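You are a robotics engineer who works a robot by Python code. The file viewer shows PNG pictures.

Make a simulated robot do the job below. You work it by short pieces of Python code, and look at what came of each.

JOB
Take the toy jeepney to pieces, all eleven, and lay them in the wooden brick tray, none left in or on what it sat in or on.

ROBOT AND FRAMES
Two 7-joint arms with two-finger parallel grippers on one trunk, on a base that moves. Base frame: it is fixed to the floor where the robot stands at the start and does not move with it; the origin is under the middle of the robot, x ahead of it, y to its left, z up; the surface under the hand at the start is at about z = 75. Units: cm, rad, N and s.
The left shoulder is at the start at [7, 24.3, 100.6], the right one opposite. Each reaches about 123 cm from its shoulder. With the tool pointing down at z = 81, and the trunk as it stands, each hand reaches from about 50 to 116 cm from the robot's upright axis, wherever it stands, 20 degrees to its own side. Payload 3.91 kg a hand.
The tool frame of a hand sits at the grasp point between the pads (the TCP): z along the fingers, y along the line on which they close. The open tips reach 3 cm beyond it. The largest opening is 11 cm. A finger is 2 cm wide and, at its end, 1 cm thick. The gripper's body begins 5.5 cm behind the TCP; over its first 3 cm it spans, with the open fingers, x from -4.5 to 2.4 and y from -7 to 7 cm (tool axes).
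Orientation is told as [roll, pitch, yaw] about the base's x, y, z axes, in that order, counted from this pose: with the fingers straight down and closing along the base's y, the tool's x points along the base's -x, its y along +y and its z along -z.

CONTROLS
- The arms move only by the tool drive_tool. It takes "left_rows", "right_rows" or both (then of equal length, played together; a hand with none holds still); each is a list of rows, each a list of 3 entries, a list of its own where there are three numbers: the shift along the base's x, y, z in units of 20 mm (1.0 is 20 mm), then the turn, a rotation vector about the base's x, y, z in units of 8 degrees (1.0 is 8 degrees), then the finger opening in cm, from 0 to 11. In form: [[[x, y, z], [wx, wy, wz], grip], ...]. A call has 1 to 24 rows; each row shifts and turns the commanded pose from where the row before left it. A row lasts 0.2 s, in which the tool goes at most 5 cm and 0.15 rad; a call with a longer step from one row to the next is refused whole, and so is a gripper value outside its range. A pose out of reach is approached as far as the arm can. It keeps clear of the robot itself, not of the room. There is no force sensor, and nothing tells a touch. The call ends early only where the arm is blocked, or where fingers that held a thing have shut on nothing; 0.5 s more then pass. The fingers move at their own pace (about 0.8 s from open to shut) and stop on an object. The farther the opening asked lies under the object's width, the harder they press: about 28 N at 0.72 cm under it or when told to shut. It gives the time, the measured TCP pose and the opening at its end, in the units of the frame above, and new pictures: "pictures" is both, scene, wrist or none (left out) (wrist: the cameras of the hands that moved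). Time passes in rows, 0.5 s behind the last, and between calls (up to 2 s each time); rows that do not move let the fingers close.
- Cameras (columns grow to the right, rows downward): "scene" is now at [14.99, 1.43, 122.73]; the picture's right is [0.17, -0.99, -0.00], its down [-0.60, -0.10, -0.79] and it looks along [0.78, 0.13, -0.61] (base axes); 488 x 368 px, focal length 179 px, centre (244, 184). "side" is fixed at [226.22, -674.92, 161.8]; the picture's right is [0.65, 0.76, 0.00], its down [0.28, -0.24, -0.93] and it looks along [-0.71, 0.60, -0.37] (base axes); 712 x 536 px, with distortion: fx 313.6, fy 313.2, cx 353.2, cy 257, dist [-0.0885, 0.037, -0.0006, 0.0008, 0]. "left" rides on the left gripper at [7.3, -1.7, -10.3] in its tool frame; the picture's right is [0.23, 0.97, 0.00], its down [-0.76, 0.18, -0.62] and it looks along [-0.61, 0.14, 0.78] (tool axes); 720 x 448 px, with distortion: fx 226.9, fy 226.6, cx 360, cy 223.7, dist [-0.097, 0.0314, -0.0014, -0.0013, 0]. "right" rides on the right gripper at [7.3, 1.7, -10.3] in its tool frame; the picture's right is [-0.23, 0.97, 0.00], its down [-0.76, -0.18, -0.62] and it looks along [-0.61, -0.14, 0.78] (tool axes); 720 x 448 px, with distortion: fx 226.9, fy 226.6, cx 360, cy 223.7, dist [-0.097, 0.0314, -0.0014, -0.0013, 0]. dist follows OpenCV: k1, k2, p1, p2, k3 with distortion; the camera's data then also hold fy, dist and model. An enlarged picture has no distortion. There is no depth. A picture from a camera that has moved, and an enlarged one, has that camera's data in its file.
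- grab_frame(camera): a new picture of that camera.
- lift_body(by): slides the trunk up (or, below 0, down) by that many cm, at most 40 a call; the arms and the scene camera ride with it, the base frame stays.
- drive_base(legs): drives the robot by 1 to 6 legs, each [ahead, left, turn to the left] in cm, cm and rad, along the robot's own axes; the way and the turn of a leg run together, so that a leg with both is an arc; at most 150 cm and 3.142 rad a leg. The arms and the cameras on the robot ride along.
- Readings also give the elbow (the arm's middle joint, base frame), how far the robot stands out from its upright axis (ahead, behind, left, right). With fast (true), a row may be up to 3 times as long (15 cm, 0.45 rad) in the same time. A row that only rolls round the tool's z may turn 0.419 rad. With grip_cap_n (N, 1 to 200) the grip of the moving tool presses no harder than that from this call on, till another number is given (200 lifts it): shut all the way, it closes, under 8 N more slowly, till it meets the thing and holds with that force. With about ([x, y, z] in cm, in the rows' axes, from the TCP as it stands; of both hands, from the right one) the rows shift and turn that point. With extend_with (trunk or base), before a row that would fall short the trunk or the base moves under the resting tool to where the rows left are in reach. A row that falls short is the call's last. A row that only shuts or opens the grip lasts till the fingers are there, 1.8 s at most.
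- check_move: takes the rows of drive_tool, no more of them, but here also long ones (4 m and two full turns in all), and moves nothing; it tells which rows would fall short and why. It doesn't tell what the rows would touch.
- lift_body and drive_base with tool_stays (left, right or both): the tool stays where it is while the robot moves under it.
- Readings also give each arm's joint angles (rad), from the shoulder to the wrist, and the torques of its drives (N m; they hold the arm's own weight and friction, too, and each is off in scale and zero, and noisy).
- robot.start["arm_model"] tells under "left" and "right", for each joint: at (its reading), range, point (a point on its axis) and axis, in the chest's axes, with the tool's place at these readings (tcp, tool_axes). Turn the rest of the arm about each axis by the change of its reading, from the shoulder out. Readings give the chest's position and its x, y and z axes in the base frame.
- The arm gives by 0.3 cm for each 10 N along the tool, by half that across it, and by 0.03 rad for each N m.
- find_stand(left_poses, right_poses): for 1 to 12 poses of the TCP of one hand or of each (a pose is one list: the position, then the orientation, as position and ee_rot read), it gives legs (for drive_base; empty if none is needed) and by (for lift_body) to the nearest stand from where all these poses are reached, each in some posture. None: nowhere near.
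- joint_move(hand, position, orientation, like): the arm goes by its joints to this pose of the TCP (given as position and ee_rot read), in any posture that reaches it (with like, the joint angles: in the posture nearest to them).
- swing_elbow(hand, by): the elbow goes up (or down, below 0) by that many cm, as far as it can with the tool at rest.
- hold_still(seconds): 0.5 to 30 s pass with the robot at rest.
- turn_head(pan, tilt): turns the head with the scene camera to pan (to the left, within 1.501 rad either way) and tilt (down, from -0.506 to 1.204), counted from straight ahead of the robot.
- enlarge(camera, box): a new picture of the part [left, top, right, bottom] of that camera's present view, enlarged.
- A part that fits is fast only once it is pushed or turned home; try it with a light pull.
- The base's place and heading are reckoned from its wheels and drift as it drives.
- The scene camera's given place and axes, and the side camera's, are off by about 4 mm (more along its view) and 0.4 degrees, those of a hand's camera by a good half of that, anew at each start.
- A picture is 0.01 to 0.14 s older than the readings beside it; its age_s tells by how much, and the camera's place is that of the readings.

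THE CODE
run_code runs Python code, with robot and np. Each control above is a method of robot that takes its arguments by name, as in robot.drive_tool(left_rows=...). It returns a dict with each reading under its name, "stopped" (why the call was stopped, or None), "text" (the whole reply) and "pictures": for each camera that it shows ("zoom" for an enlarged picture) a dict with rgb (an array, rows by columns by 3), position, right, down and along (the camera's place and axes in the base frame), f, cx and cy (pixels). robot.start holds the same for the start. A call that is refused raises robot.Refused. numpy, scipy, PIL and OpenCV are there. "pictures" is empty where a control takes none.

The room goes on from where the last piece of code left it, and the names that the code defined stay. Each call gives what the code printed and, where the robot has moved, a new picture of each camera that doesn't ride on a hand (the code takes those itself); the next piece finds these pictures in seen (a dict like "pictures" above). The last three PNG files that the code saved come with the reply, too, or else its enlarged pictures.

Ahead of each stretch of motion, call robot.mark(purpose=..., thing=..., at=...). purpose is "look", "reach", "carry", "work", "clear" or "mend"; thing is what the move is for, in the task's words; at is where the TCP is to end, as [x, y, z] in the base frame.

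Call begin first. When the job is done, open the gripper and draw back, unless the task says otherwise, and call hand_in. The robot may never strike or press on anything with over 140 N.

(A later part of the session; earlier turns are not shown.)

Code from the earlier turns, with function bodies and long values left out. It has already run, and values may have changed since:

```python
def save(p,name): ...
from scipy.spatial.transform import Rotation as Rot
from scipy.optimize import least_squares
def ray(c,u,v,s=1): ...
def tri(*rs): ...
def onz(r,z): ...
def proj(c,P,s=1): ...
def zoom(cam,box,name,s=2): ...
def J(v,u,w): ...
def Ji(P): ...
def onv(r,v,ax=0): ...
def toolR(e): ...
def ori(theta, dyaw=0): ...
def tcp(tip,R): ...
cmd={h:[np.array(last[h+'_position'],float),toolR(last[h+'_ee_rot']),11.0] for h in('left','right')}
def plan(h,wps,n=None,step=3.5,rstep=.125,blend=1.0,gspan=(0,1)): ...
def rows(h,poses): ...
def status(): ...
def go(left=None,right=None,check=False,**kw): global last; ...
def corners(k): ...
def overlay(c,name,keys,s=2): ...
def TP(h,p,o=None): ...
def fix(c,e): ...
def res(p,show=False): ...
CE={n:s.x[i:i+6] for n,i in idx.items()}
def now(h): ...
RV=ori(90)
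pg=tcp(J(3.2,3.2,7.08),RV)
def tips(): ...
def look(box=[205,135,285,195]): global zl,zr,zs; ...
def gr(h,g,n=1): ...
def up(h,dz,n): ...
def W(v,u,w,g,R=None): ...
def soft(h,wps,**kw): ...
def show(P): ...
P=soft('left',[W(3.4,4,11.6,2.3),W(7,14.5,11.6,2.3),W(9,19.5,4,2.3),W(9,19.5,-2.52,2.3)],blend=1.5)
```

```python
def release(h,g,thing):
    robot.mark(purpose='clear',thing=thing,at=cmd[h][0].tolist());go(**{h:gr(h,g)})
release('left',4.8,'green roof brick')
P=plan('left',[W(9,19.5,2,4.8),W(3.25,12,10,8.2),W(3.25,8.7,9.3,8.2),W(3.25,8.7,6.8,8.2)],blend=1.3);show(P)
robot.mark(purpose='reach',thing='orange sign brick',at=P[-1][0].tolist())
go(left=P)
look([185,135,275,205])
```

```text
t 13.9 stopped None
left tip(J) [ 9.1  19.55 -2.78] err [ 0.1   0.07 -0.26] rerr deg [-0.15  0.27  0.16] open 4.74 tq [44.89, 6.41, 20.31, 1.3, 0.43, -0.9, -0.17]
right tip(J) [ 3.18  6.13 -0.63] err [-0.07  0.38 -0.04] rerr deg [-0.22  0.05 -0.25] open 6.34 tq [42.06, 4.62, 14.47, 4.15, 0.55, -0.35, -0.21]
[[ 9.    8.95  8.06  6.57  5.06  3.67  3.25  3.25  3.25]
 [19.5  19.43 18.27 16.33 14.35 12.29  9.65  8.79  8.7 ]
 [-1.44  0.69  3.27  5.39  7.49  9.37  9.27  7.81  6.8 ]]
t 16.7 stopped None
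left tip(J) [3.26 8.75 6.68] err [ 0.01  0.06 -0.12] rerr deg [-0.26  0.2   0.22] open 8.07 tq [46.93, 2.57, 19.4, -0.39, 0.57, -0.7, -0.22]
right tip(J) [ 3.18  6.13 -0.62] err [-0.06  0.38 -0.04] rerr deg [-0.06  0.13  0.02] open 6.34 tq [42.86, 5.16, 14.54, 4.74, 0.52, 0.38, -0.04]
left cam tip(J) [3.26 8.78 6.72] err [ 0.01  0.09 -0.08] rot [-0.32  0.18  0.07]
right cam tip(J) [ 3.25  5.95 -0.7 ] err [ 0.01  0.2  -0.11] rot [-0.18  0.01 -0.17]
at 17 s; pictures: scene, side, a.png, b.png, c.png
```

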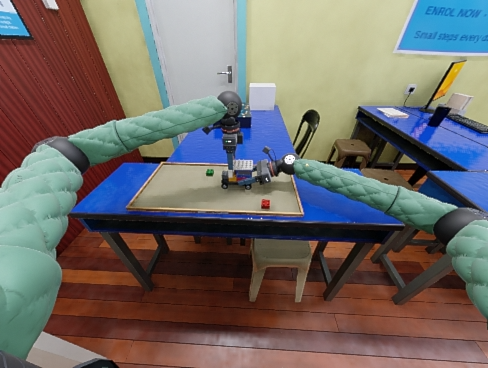

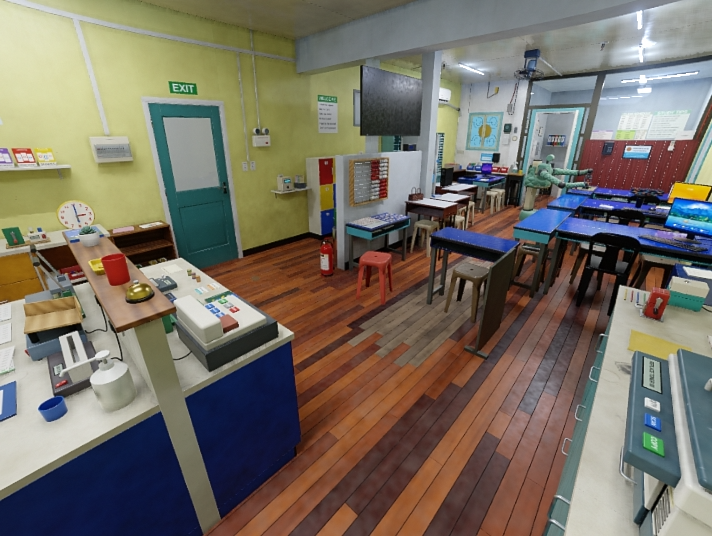

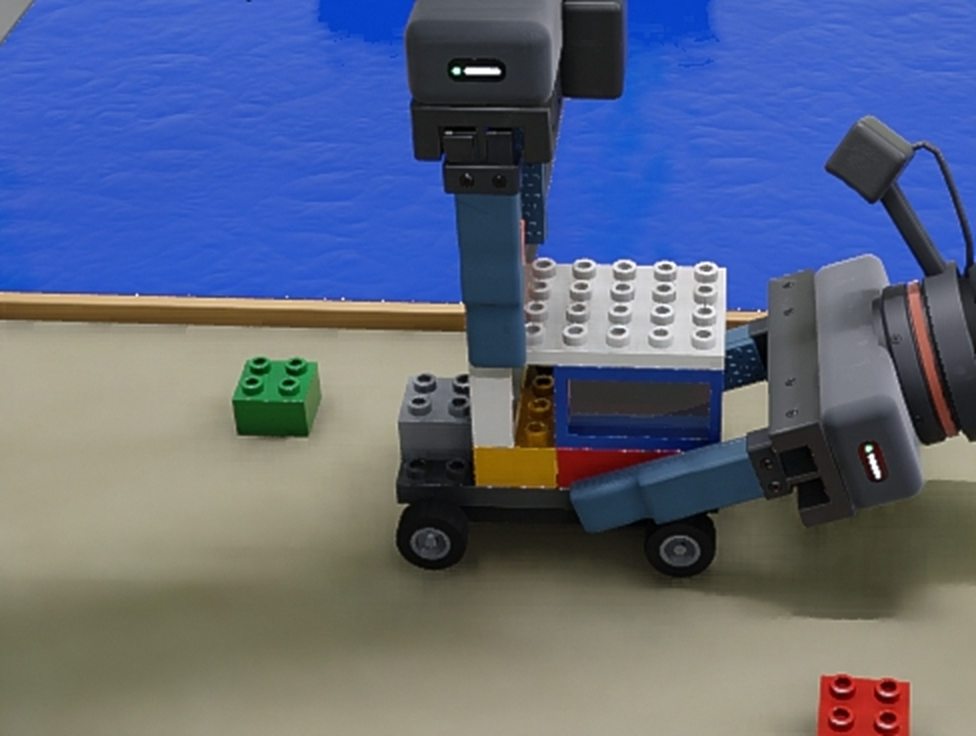

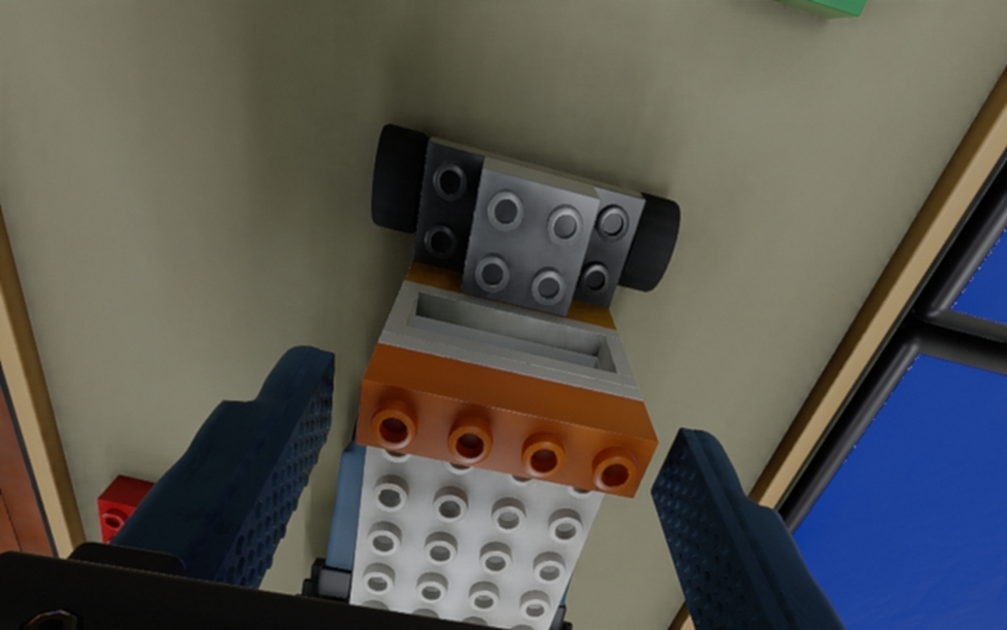

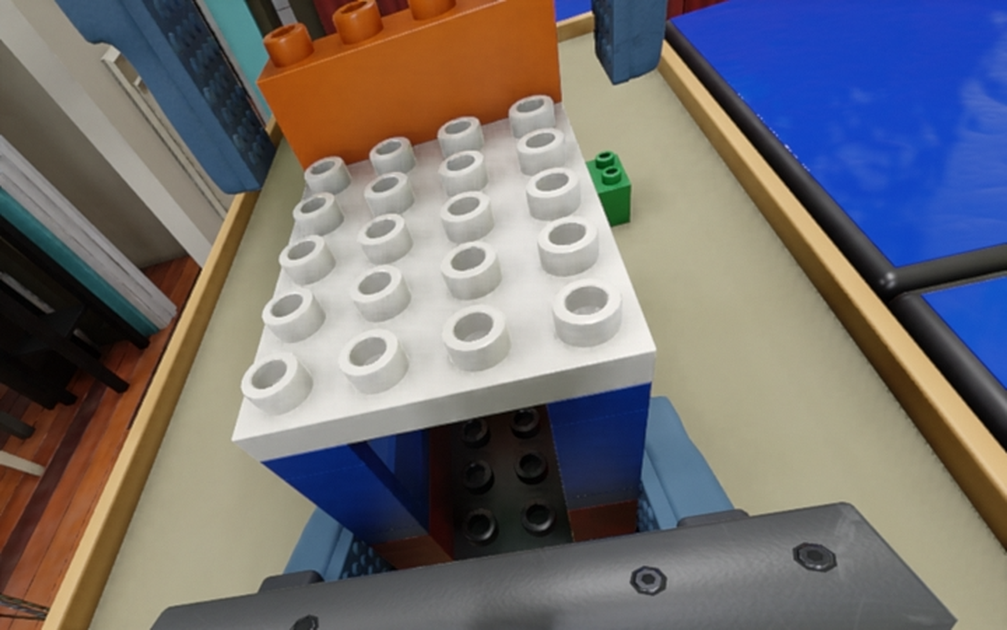

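```python
def pull(h,g,thing,dz=1.6,n=6):
    go(**{h:gr(h,g)})
    robot.mark(purpose='work',thing=thing,at=(cmd[h][0]+[0,0,dz]).tolist())
    go(**{h:up(h,dz,n)})
pull('left',5.5,'orange sign brick')
look([185,135,275,205])
```

```text
t 17.5 stopped None
left tip(J) [3.25 8.71 6.8 ] err [ 0.01  0.03 -0.  ] rerr deg [-0.38  0.3   0.22] open 6.32 tq [45.82, 3.78, 19.61, -0.97, 0.35, -1.03, -0.07]
right tip(J) [ 3.31  6.   -0.54] err [0.08 0.27 0.04] rerr deg [-0.17  0.08 -0.14] open 6.34 tq [42.3, 5.31, 13.56, 4.64, 0.59, 0.42, 0.09]
t 19.2 stopped None
left tip(J) [3.3  8.7  8.21] err [ 0.07  0.02 -0.19] rerr deg [-0.38  0.3   0.22] open 6.32 tq [47.6, 1.39, 19.78, -0.35, 0.36, -0.9, -0.13]
right tip(J) [ 3.31  5.95 -0.53] err [0.09 0.22 0.05] rerr deg [-0.11  0.09 -0.09] open 6.34 tq [43.22, 5.05, 14.66, 3.83, 0.36, -0.22, -0.12]
left cam tip(J) [3.3  8.74 8.44] err [0.05 0.07 0.04] rot [-0.47  0.17  0.07]
right cam tip(J) [ 3.2   5.96 -0.71] err [-0.03  0.21 -0.12] rot [-0.16  0.   -0.11]
at 19 s; pictures: scene, side, a.png, b.png, c.png
```

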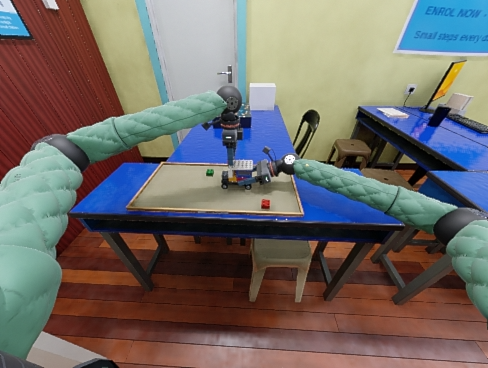

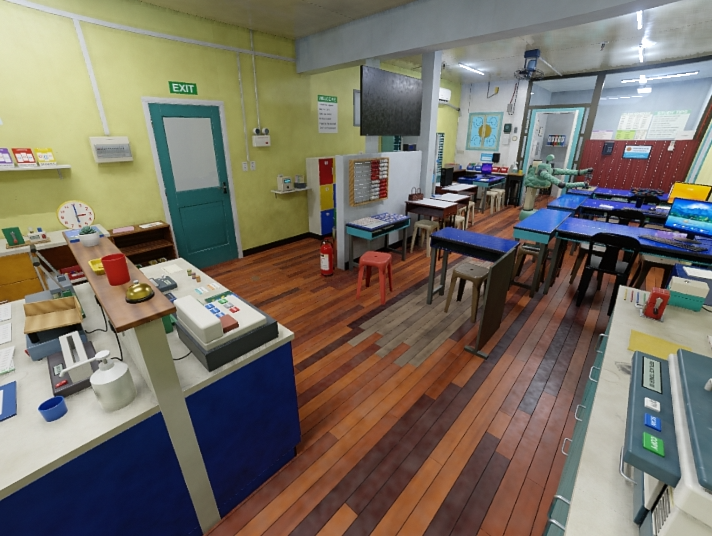

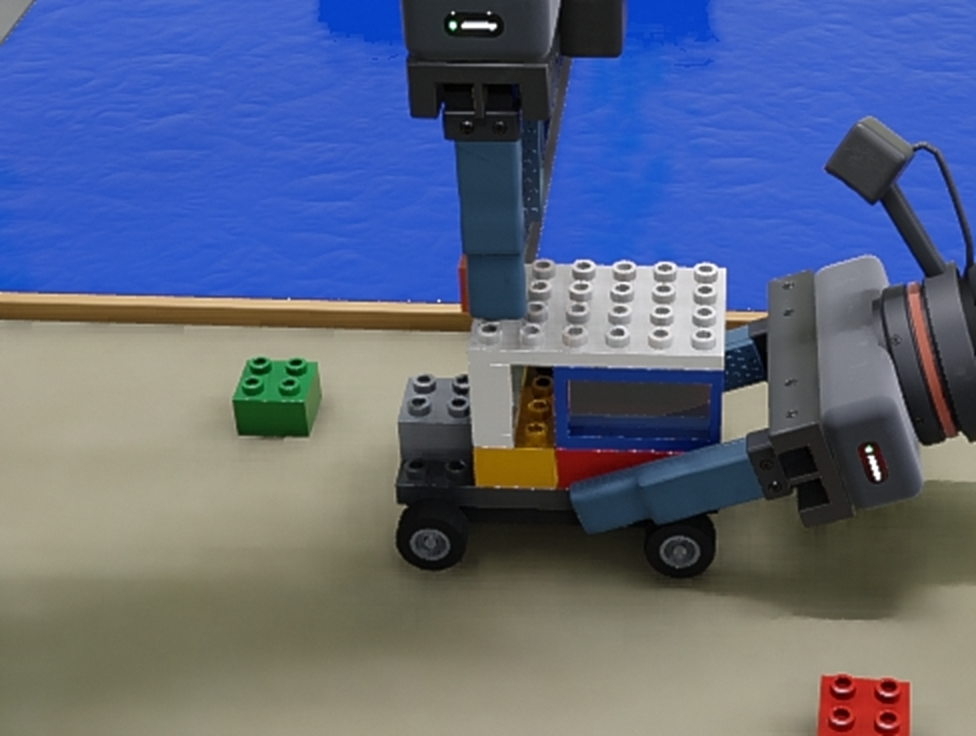

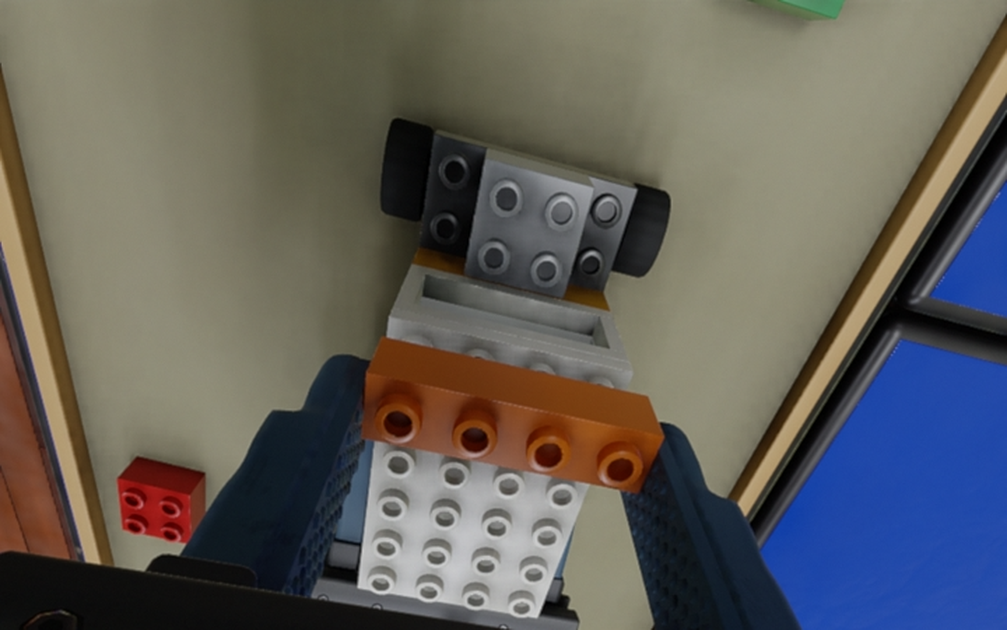

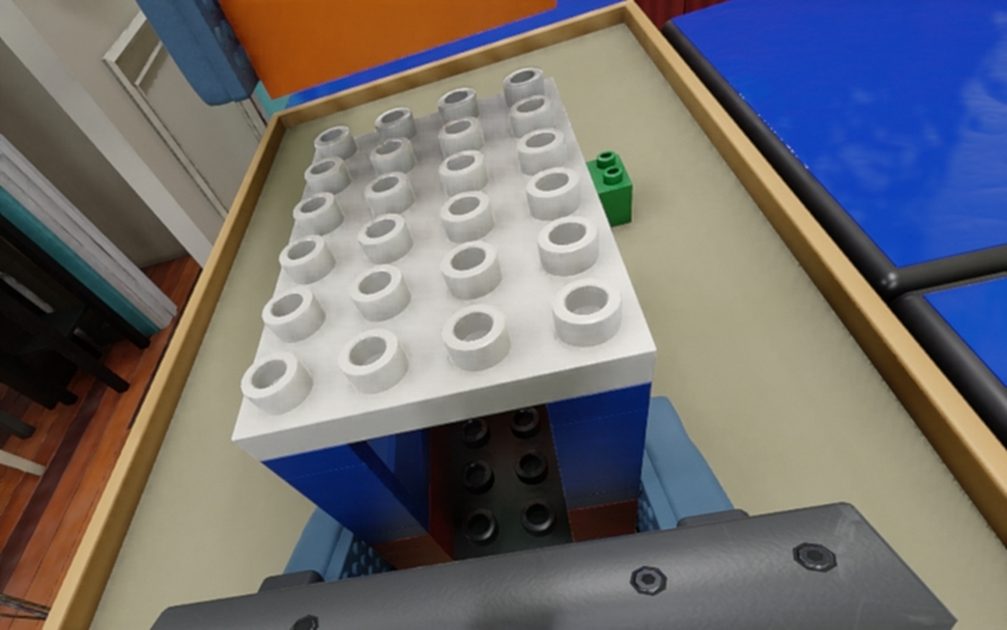

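```python
def pnp(cam,c,s_,pairs,x0=(0,0,0)):
    c=fix(c,CE[cam]);M=np.array([m for uv,m in pairs],float);mc=M.mean(0)
    def f(p):
        Q=Rot.from_rotvec(p[3:]).apply(M-mc)+mc+p[:3]
        return np.concatenate([np.cross(J(*q)-ray(c,*uv,s_)[0],ray(c,*uv,s_)[1]) for q,(uv,m) in zip(Q,pairs)])
    r_=least_squares(f,np.r_[x0,0,0,0]);print('shift',r_.x[:3],'rot deg',np.degrees(r_.x[3:]),'res',np.abs(r_.fun).max());return r_.x
pnp('left',zl,1.4,[((367,371),(0,9.6,8.32)),((362,436),(0,8,8.32)),((663,432),(6.4,9.6,8.32)),((641,491),(6.4,8,8.32)),((381,337),(0,9.6,6.4)),((648,396),(6.4,9.6,6.4))])
pnp('left',zl,1.4,[((389,316),(0,9.6,6.4)),((632,370),(6.4,9.6,6.4)),((358,587),(0,0,6.4)),((539,621),(6.4,0,6.4)),((435,133),(0,12.8,0)),((636,189),(6.4,12.8,0))])
pnp('right',zr,1.4,[((232,440),(0,0,6.4)),((656,351),(6.4,0,6.4)),((553,78),(6.4,9.6,6.4)),((262,459),(0,0,5.76)),((652,382),(6.4,0,5.76)),((638,499),(6.4,0,1.92))])
```

```text
shift [0.05 0.62 1.66] rot deg [-2.72 -0.78  0.62] res 0.05061613215332894
shift [0.   0.52 0.25] rot deg [-0.56 -0.86  0.33] res 0.06759615196020263
shift [ 0.01  0.63 -0.19] rot deg [ 0.24  0.27 -0.33] res 0.026640327360944127
at 19 s; pictures: none, as the robot has not moved
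```

```python
pnp('scene',zs,2,[((724,354),(0,0,6.4)),((725,268),(6.4,0,6.4)),((469,348),(0,9.6,6.4)),((396,484),(0,12.8,0)),((720,451),(0,0,1.92)),((476,485),(0,9.6,0))])
c=fix(zs,CE['scene'])
for uv in [(724,354),(469,348),(396,484),(557,487),(570,486),(586,534)]: print(onv(ray(c,*uv,2),0))
overlay(c,'a.png',['roof','yellow','chassis','hood'],2.5)
```

```text
shift [ 0.42  0.56 -0.22] rot deg [0.17 0.48 0.73] res 0.029082178370941847
[0.   0.55 6.5 ]
[ 0.   10.05  6.45]
[ 0.  13.3 -0. ]
[0.   6.93 0.09]
[0.   6.41 0.16]
[ 0.    5.82 -2.22]
at 19 s; pictures: a.png
```

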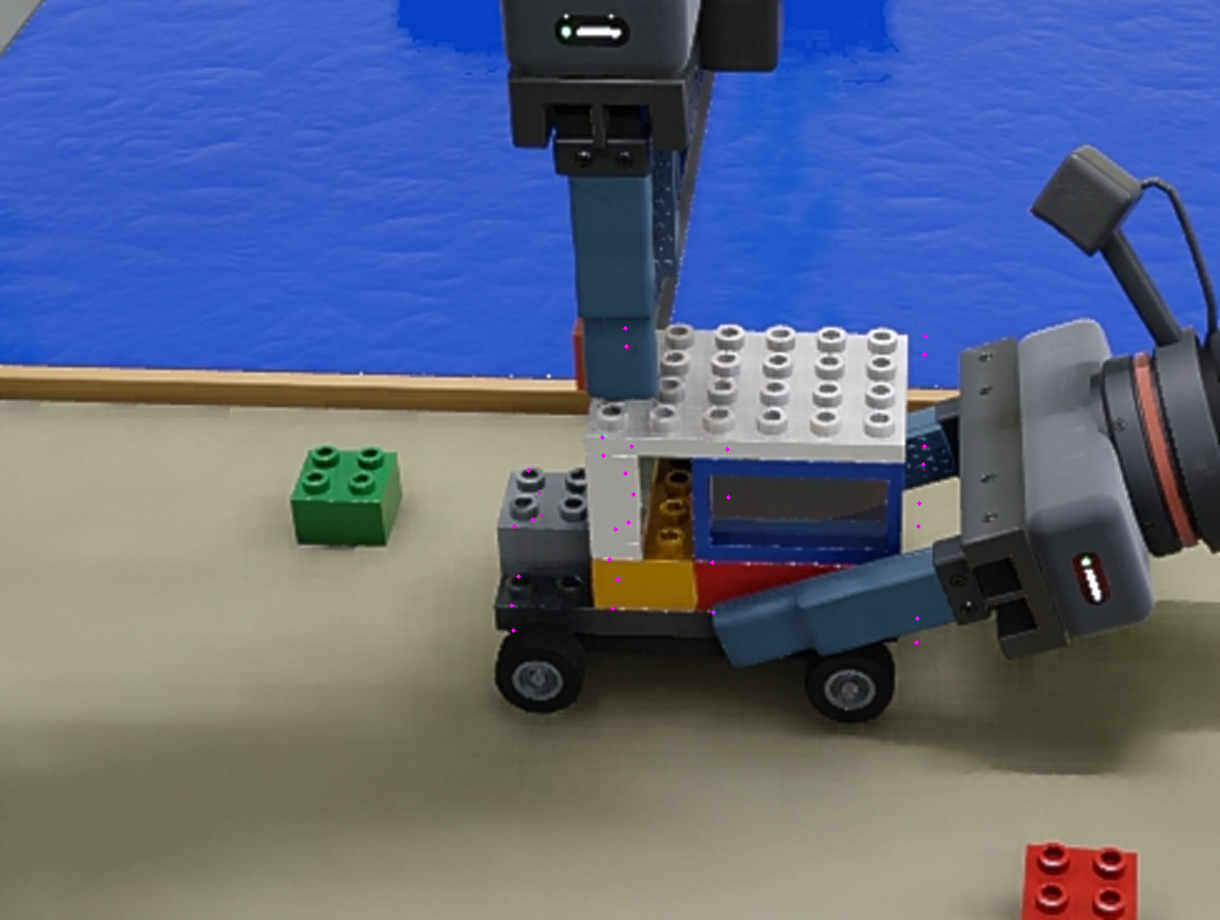

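```python
JO=J(0,.53,0)
P=soft('left',[W(3.8,12.5,8.6,5.5),W(6.5,33,3,5.5),W(6.5,33,-2.72,5.5)],blend=1.5);show(P)
robot.mark(purpose='carry',thing='orange sign brick',at=P[-1][0].tolist())
go(left=P);tips()
release('left',8.0,'orange sign brick');tips()
P=plan('left',[W(6.5,33,2.5,8),W(3.25,12,8.6,8),W(3.2,5,8.4,8),W(3.2,5,5.98,8)],blend=1.3);show(P)
robot.mark(purpose='reach',thing='white roof plate',at=P[-1][0].tolist())
go(left=P)
look([165,130,275,213])
```

```text
[[ 3.4   3.69  4.12  4.56  4.99  5.43  5.86  6.29  6.49  6.5   6.5   6.5 ]
 [ 9.31 11.59 14.93 18.24 21.55 24.86 28.17 31.37 32.93 33.   33.   33.  ]
 [ 8.45  8.48  7.93  7.03  6.13  5.22  4.32  3.33  1.08 -1.17 -2.32 -2.72]]
t 22.1 stopped None
left tip(J) [ 6.46 32.9  -2.69] err [-0.01 -0.11  0.03] rerr deg [0.07 0.41 0.16] open 6.32 tq [38.3, 8.79, 20.77, 1.78, 0.2, -0.94, -0.22]
right tip(J) [ 3.34  5.42 -0.53] err [0.12 0.22 0.05] rerr deg [-0.11  0.09 -0.09] open 6.34 tq [42.17, 4.3, 15.03, 4.64, 0.39, -0.02, 0.0]
left cam tip(J) [ 6.57 32.99 -2.65] err [0.08 0.01 0.07] rot [-0.13  0.21  0.09]
right cam tip(J) [ 3.24  5.43 -0.71] err [ 0.01  0.22 -0.12] rot [-0.16  0.01 -0.19]
t 22.6 stopped None
left tip(J) [ 6.48 33.02 -2.74] err [ 0.    0.01 -0.02] rerr deg [0.07 0.41 0.16] open 8.03 tq [39.62, 6.7, 20.01, 1.09, 0.38, -0.77, -0.2]
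right tip(J) [ 3.34  5.42 -0.53] err [0.12 0.22 0.05] rerr deg [-0.11  0.09 -0.09] open 6.34 tq [42.82, 4.92, 15.18, 4.36, 0.68, -0.3, -0.16]
left cam tip(J) [ 6.44 33.06 -2.76] err [-0.05  0.06 -0.04] rot [-0.11  0.33  0.  ]
right cam tip(J) [ 3.24  5.44 -0.71] err [ 0.    0.22 -0.12] rot [-0.18  0.01 -0.16]
[[ 6.5   6.49  6.27  5.79  5.3   4.81  4.32  3.83  3.38  3.23  3.21  3.2   3.2 ]
 [33.   32.96 31.53 28.44 25.26 22.09 18.92 15.74 12.56  9.26  6.1   5.11  5.  ]
 [-1.61  0.59  2.84  3.83  4.75  5.67  6.59  7.51  8.35  8.52  8.25  6.99  5.98]]
t 25.6 stopped None
left tip(J) [3.1  5.1  5.93] err [-0.09  0.09 -0.05] rerr deg [0.07 0.41 0.16] open 8.03 tq [48.24, 2.65, 20.06, 0.49, 0.33, -0.7, -0.21]
right tip(J) [ 3.34  5.4  -0.53] err [0.13 0.2  0.05] rerr deg [-0.11  0.09  0.03] open 6.34 tq [42.4, 4.66, 14.84, 4.09, 0.59, 0.2, -0.23]
left cam tip(J) [3.07 5.02 6.02] err [-0.11  0.01  0.04] rot [-0.12  0.23  0.06]
right cam tip(J) [ 3.23  5.4  -0.7 ] err [ 0.01  0.19 -0.11] rot [-0.19  0.   -0.1 ]
at 26 s; pictures: scene, side, a.png, b.png, c.png
```

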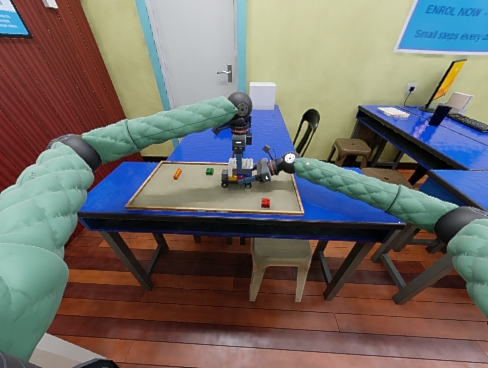

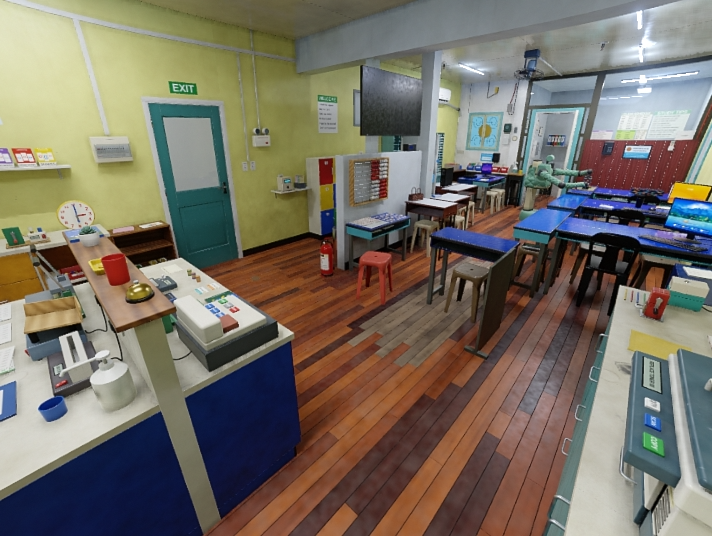

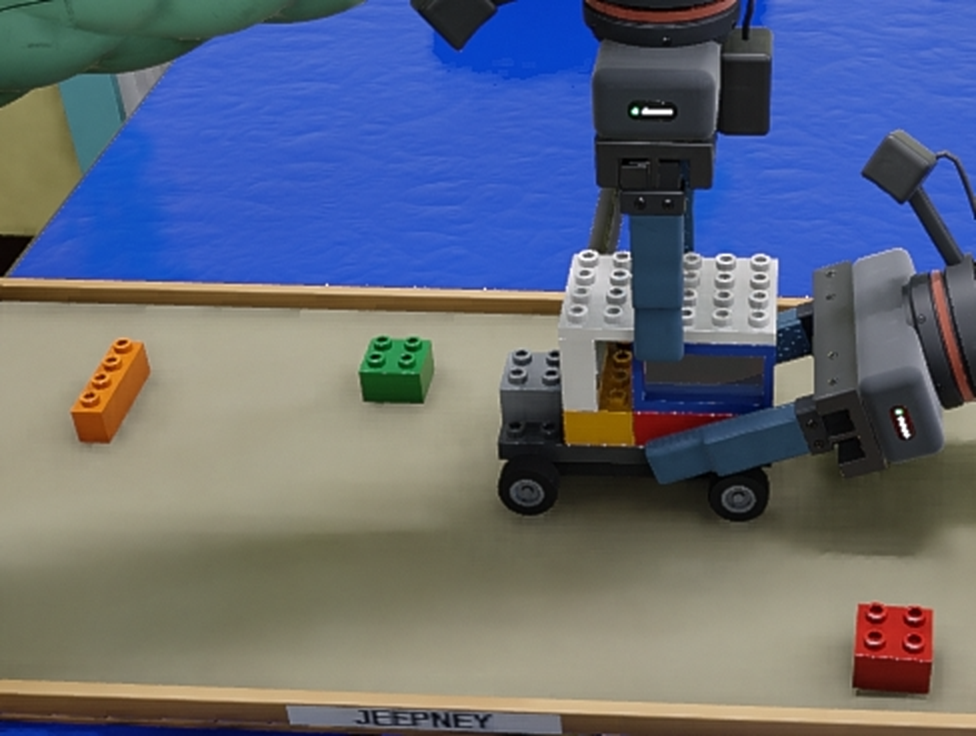

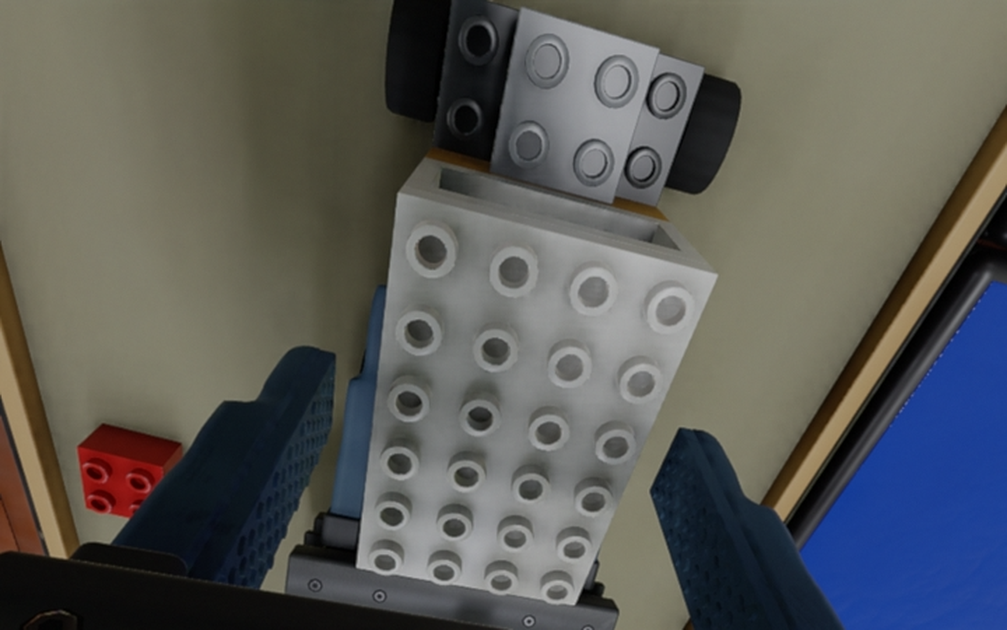

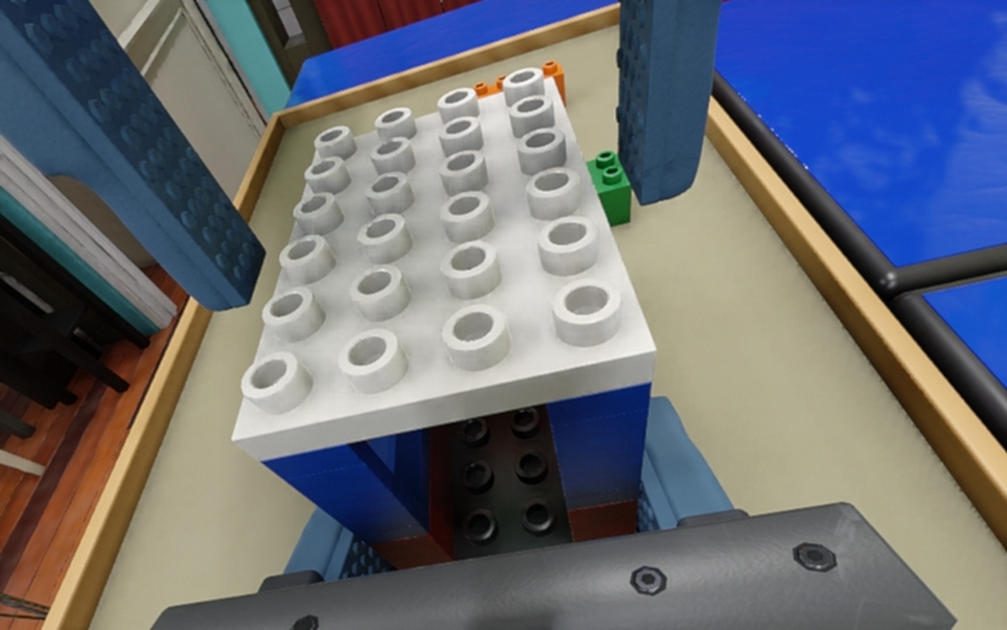

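```python
x=pnp('right',zr,1.4,[((232,440),(0,0,6.4)),((656,351),(6.4,0,6.4)),((553,78),(6.4,9.6,6.4)),((262,459),(0,0,5.76)),((652,382),(6.4,0,5.76)),((638,499),(6.4,0,1.92))])
c=fix(zr,CE['right'])
for uv,u in [((249,304),4.02),((265,250),6.02),((641,204),4.02),((619,161),6.02)]: print(onv(ray(c,*uv,1.4),u,1)-x[:3])
x=pnp('left',zl,1.4,[((398,193),(0,9.6,6.4)),((718,275),(6.4,9.6,6.4)),((356,567),(0,0,6.4)),((576,606),(6.4,0,6.4)),((521,8),(1.6,12.8,1.92)),((660,48),(4.8,12.8,1.92)),((704,66),(6.4,12.8,0))])
c=fix(zs,CE['scene']);print(onv(ray(c,660,360,2),-1.9),onv(ray(c,776,333,2),0))
```

```text
shift [ 0.04  0.07 -0.19] rot deg [ 0.21  0.27 -0.32] res 0.0266610919542285
[-0.9   3.95  6.11]
[-0.97  5.95  6.09]
[7.21 3.95 6.07]
[7.26 5.95 5.91]
shift [-0.07  0.01  0.15] rot deg [-0.11 -0.24  0.12] res 0.04178265845308883
[-1.9   4.95  6.09] [ 0.   -0.01  6.41]
at 26 s; pictures: none, as the robot has not moved
```

```python
go(left=[W(3.26,5,5.9,7.2),W(3.26,5,5.9,5.5)])
robot.mark(purpose='work',thing='white roof plate',at=(cmd['left'][0]+[0,0,1.8]).tolist())
go(left=up('left',1.8,7))
look([195,135,285,205])
```

```text
t 26.6 stopped None
left tip(J) [3.18 4.99 5.86] err [-0.08 -0.03 -0.04] rerr deg [0.11 0.07 0.1 ] open 6.31 tq [46.01, 1.55, 19.95, 0.01, 0.32, -0.36, -0.11]
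right tip(J) [ 3.35  5.38 -0.53] err [0.13 0.18 0.05] rerr deg [-0.11  0.09 -0.09] open 6.34 tq [41.92, 4.59, 15.25, 4.8, 0.86, 0.06, -0.14]
t 29.1 stopped None
left tip(J) [3.22 5.03 7.5 ] err [-0.04  0.02 -0.2 ] rerr deg [0.11 0.07 0.16] open 6.31 tq [47.87, 2.01, 20.13, 0.45, 0.33, -0.8, -0.16]
right tip(J) [ 3.33  5.38 -0.54] err [0.11 0.18 0.04] rerr deg [-0.18  0.18 -0.1 ] open 6.33 tq [43.52, 5.05, 14.51, 3.61, 0.42, 0.19, -0.32]
left cam tip(J) [3.22 5.1  7.64] err [-0.05  0.11 -0.06] rot [-0.21 -0.01  0.04]
right cam tip(J) [ 3.22  5.4  -0.71] err [-0.01  0.18 -0.12] rot [-0.15  0.08 -0.22]
at 29 s; pictures: scene, side, a.png, b.png, c.png
```

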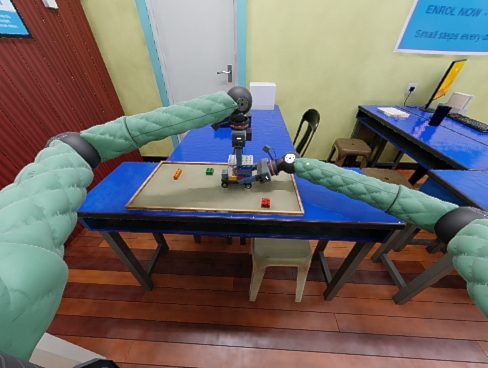

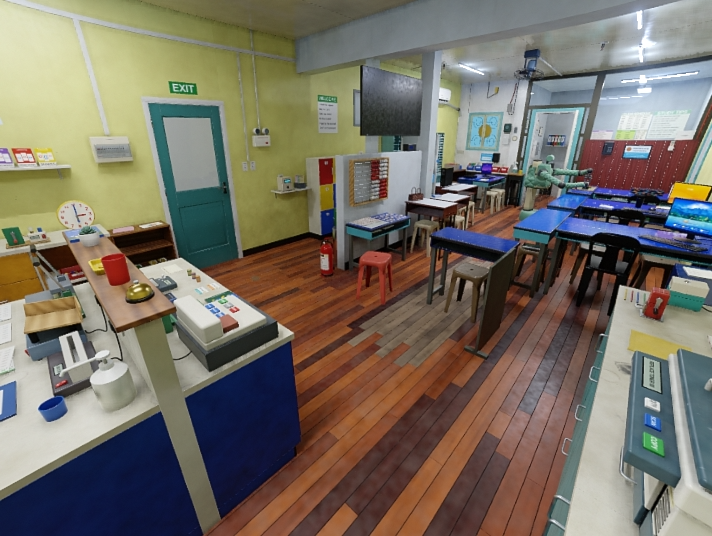

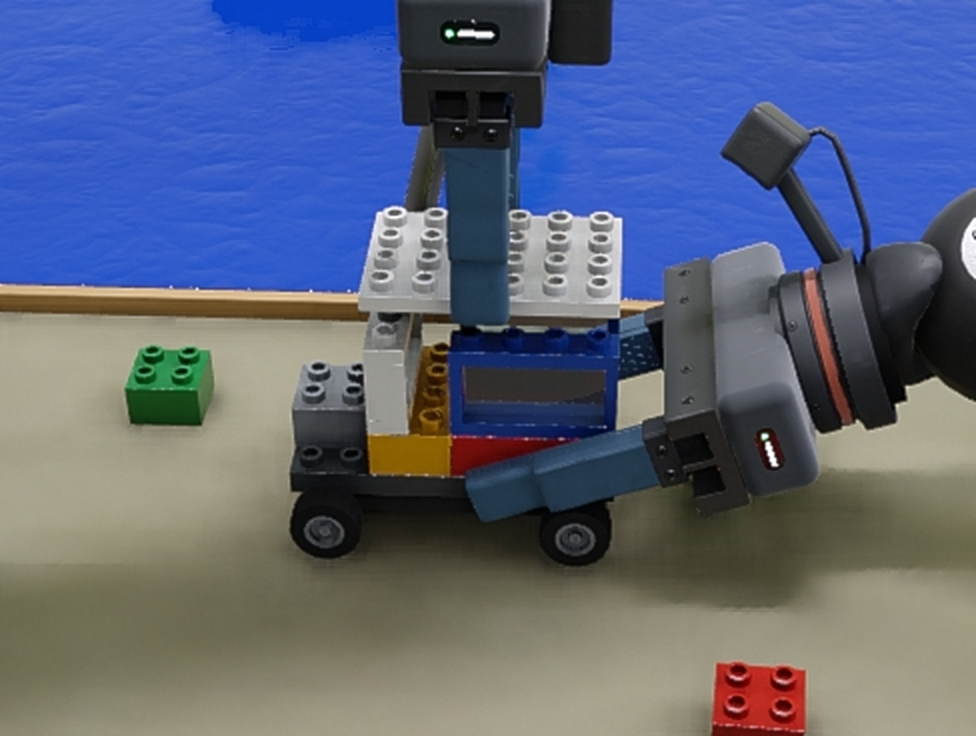

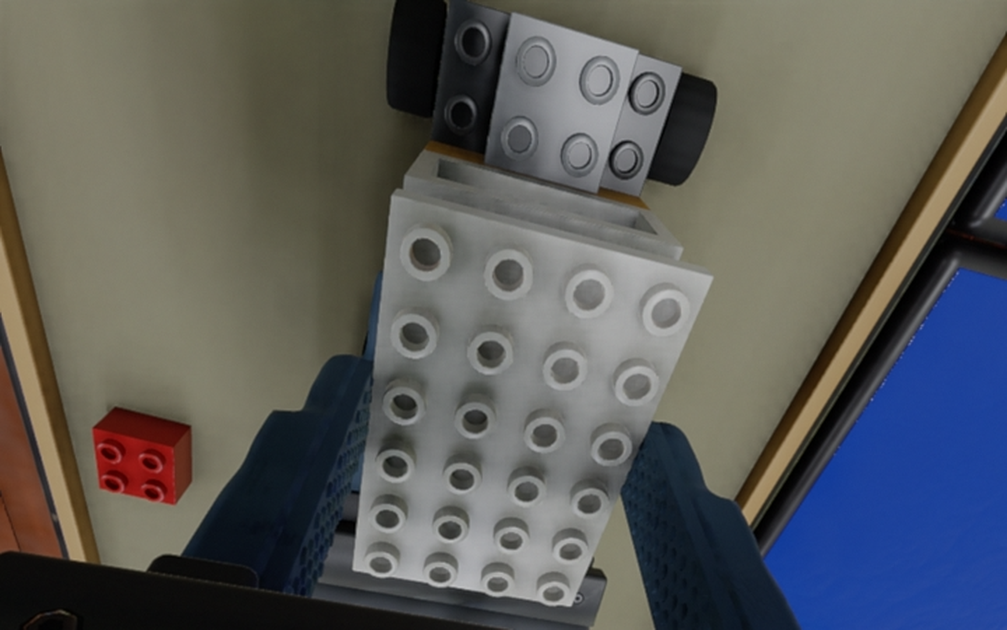

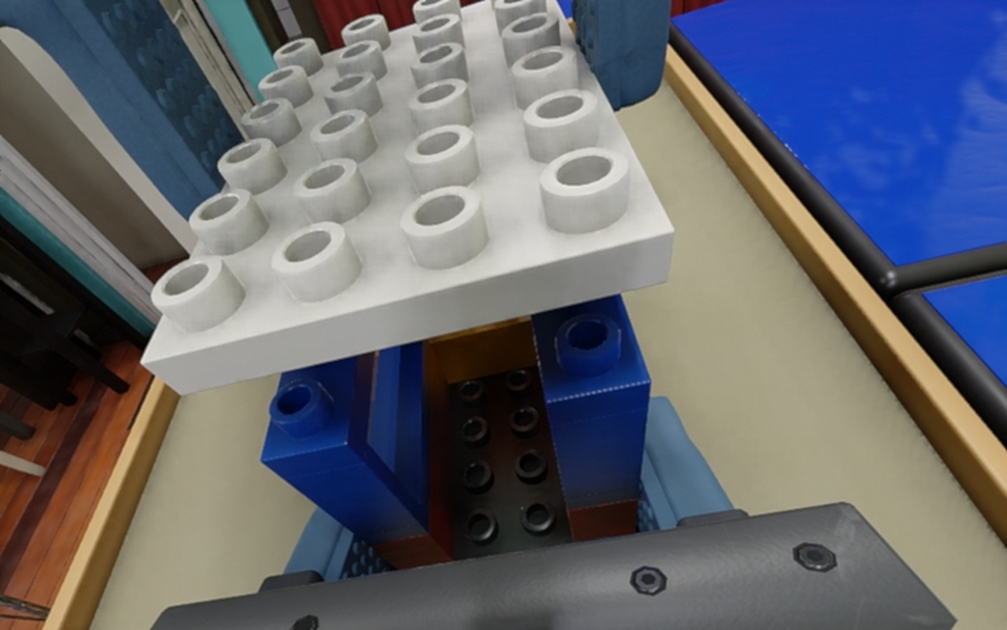

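```python
P=soft('left',[W(0,16.5,8.3,5.5),W(-6,33,2,5.5),W(-6,33,-2.98,5.5)],blend=1.5);show(P)
robot.mark(purpose='carry',thing='white roof plate',at=P[-1][0].tolist())
go(left=P);tips()
release('left',8.0,'white roof plate');tips()
P=plan('left',[W(-6,33,1.2,8),W(3.25,12.3,7.6,8),W(3.25,8.8,7,8),W(3.25,8.8,3.3,8)],blend=1.3);show(P)
robot.mark(purpose='reach',thing='white windscreen',at=P[-1][0].tolist())
go(left=P)
look([150,125,275,219])
```

```text
[[ 2.97  2.39  1.52  0.64 -0.28 -1.3  -2.33 -3.36 -4.39 -5.39 -5.95 -6.   -6.   -6.  ]
 [ 6.02  8.07 11.15 14.22 17.22 20.07 22.9  25.73 28.56 31.32 32.87 33.   33.   33.  ]
 [ 7.75  7.86  8.02  8.17  7.91  6.94  5.86  4.78  3.7   2.56  0.52 -1.52 -2.58 -2.98]]
t 32.3 stopped None
left tip(J) [-6.02 32.9  -3.08] err [-0.01 -0.09 -0.1 ] rerr deg [-0.11 -0.01 -0.13] open 6.31 tq [33.03, 21.24, 16.95, 0.68, 0.62, -1.16, -0.1]
right tip(J) [ 3.28  5.68 -0.56] err [0.03 0.47 0.03] rerr deg [-0.23  0.15 -0.1 ] open 6.33 tq [41.27, 5.35, 16.68, 4.09, 0.78, -0.23, -0.48]
left cam tip(J) [-6.05 33.07 -3.03] err [-0.06  0.07 -0.05] rot [-0.26 -0.06 -0.25]
right cam tip(J) [ 3.38  5.48 -0.55] err [0.15 0.28 0.04] rot [-0.23  0.02 -0.12]
t 33.2 stopped None
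left tip(J) [-5.87 33.02 -3.22] err [ 0.12  0.04 -0.24] rerr deg [-0.11 -0.01 -0.01] open 7.94 tq [33.85, 15.69, 17.85, 1.39, 0.54, -0.97, -0.21]
right tip(J) [ 3.29  5.65 -0.55] err [0.04 0.44 0.03] rerr deg [-0.17  0.12 -0.15] open 6.33 tq [43.09, 5.09, 15.73, 3.23, 0.25, -0.51, -0.2]
left cam tip(J) [-5.97 33.04 -3.09] err [ 0.02  0.05 -0.11] rot [-0.21 -0.11 -0.07]
right cam tip(J) [ 3.38  5.45 -0.54] err [0.16 0.25 0.05] rot [-0.27  0.02 -0.03]
[[-6.   -5.9  -4.89 -3.52 -2.15 -0.77  0.6   1.97  3.09  3.25  3.25  3.25]
 [33.   32.78 30.52 27.45 24.38 21.3  18.23 15.15 12.01  9.22  8.81  8.8 ]
 [-1.82  0.34  1.96  2.92  3.87  4.82  5.77  6.72  7.38  6.45  4.46  3.3 ]]
t 36.7 stopped None
left tip(J) [3.3  8.6  3.32] err [ 0.08 -0.18  0.02] rerr deg [-0.11 -0.01 -0.13] open 7.97 tq [46.53, 3.09, 20.14, 0.42, 0.61, -0.92, -0.23]
right tip(J) [ 3.33  5.49 -0.55] err [0.09 0.29 0.03] rerr deg [-0.17  0.12 -0.26] open 6.33 tq [40.99, 4.4, 15.26, 3.16, 0.45, -0.84, -0.25]
left cam tip(J) [3.19 8.69 3.35] err [-0.04 -0.1   0.05] rot [-0.29  0.04 -0.15]
right cam tip(J) [ 3.28  5.45 -0.47] err [0.05 0.24 0.12] rot [-0.15  0.13 -0.16]
at 37 s; pictures: scene, side, a.png, b.png, c.png
```

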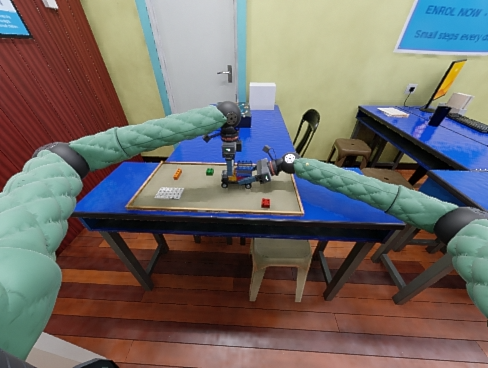

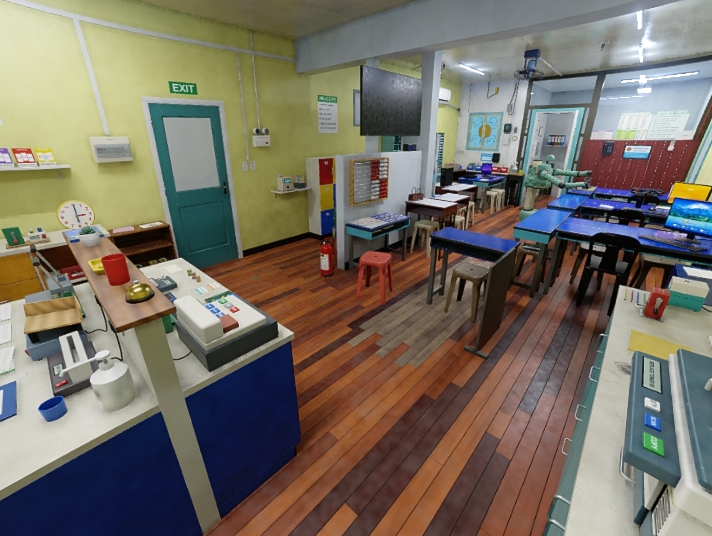

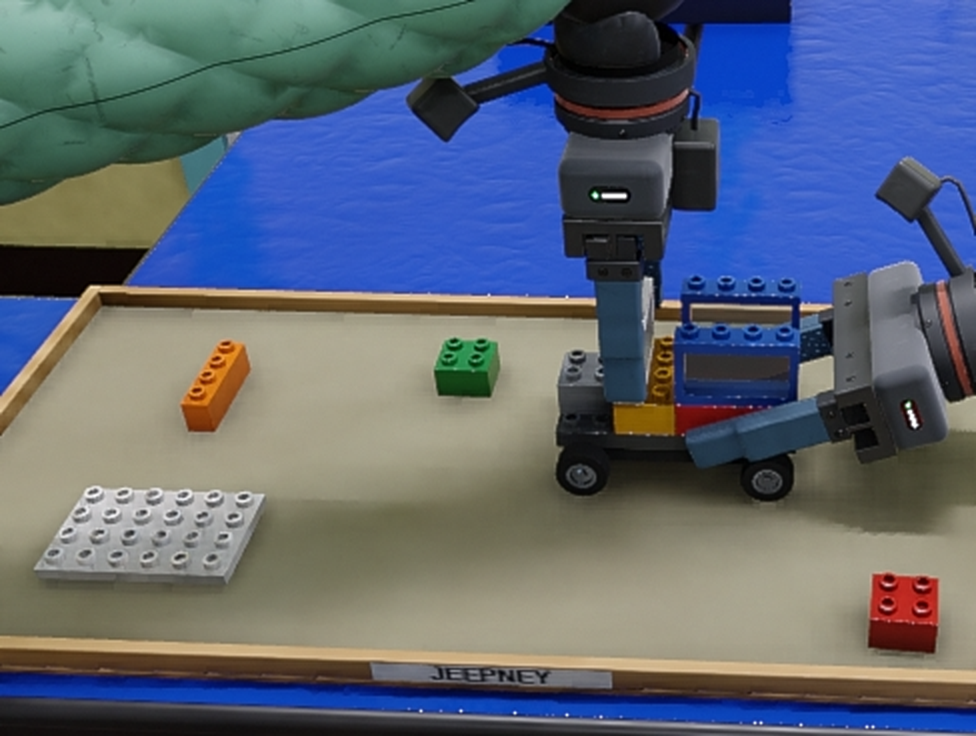

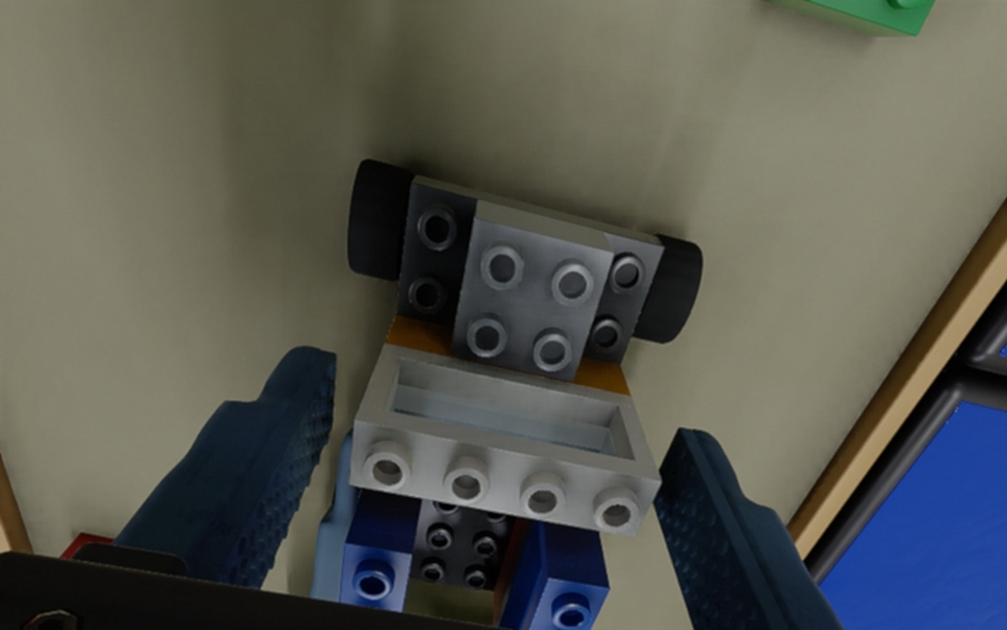

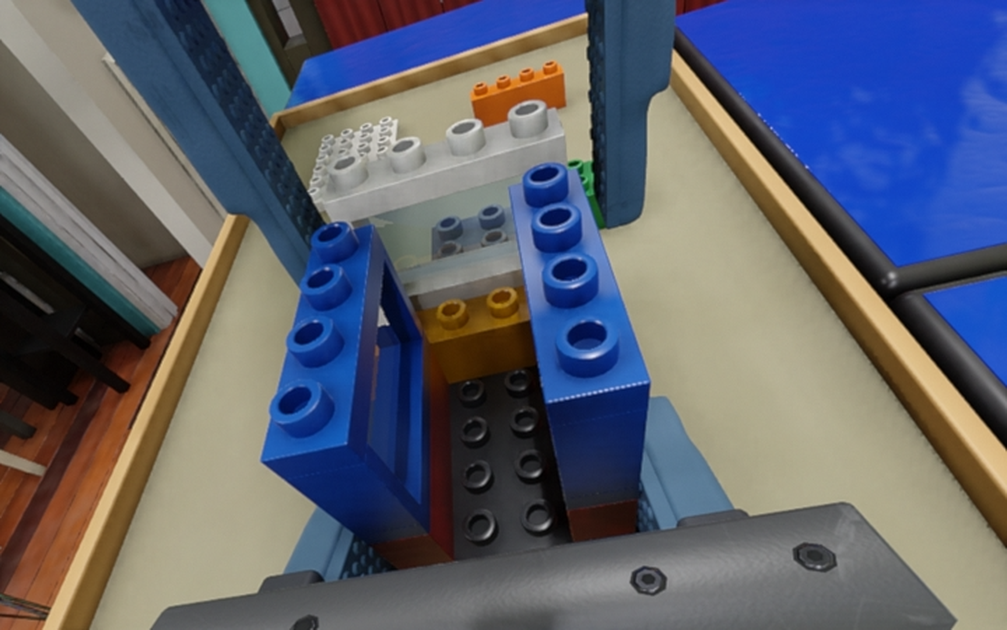

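```python
pull('left',5.5,'white windscreen',1.8,6)
look([195,135,285,205])
```

```text
t 37.8 stopped None
left tip(J) [3.3  8.57 3.34] err [ 0.08 -0.21  0.04] rerr deg [-0.23  0.03 -0.13] open 6.29 tq [46.0, 3.43, 20.18, 0.73, 0.36, -0.66, -0.18]
right tip(J) [ 3.35  5.48 -0.55] err [0.11 0.28 0.03] rerr deg [-0.17  0.12 -0.26] open 6.33 tq [42.37, 3.9, 15.28, 4.52, 0.42, -0.74, -0.15]
t 39.3 stopped None
left tip(J) [3.35 8.79 5.07] err [ 0.11  0.02 -0.03] rerr deg [-0.23  0.03 -0.01] open 6.29 tq [46.46, 3.62, 19.36, 0.67, 0.33, -0.84, -0.17]
right tip(J) [ 3.33  5.49 -0.55] err [0.1  0.29 0.03] rerr deg [-0.12  0.18 -0.16] open 6.33 tq [42.11, 5.06, 15.99, 4.08, 0.53, 0.07, -0.27]
left cam tip(J) [3.34 8.87 5.04] err [ 0.08  0.1  -0.06] rot [-0.27  0.06 -0.15]
right cam tip(J) [ 3.29  5.44 -0.47] err [0.06 0.23 0.12] rot [-0.15  0.16 -0.18]
at 39 s; pictures: scene, side, a.png, b.png, c.png
```

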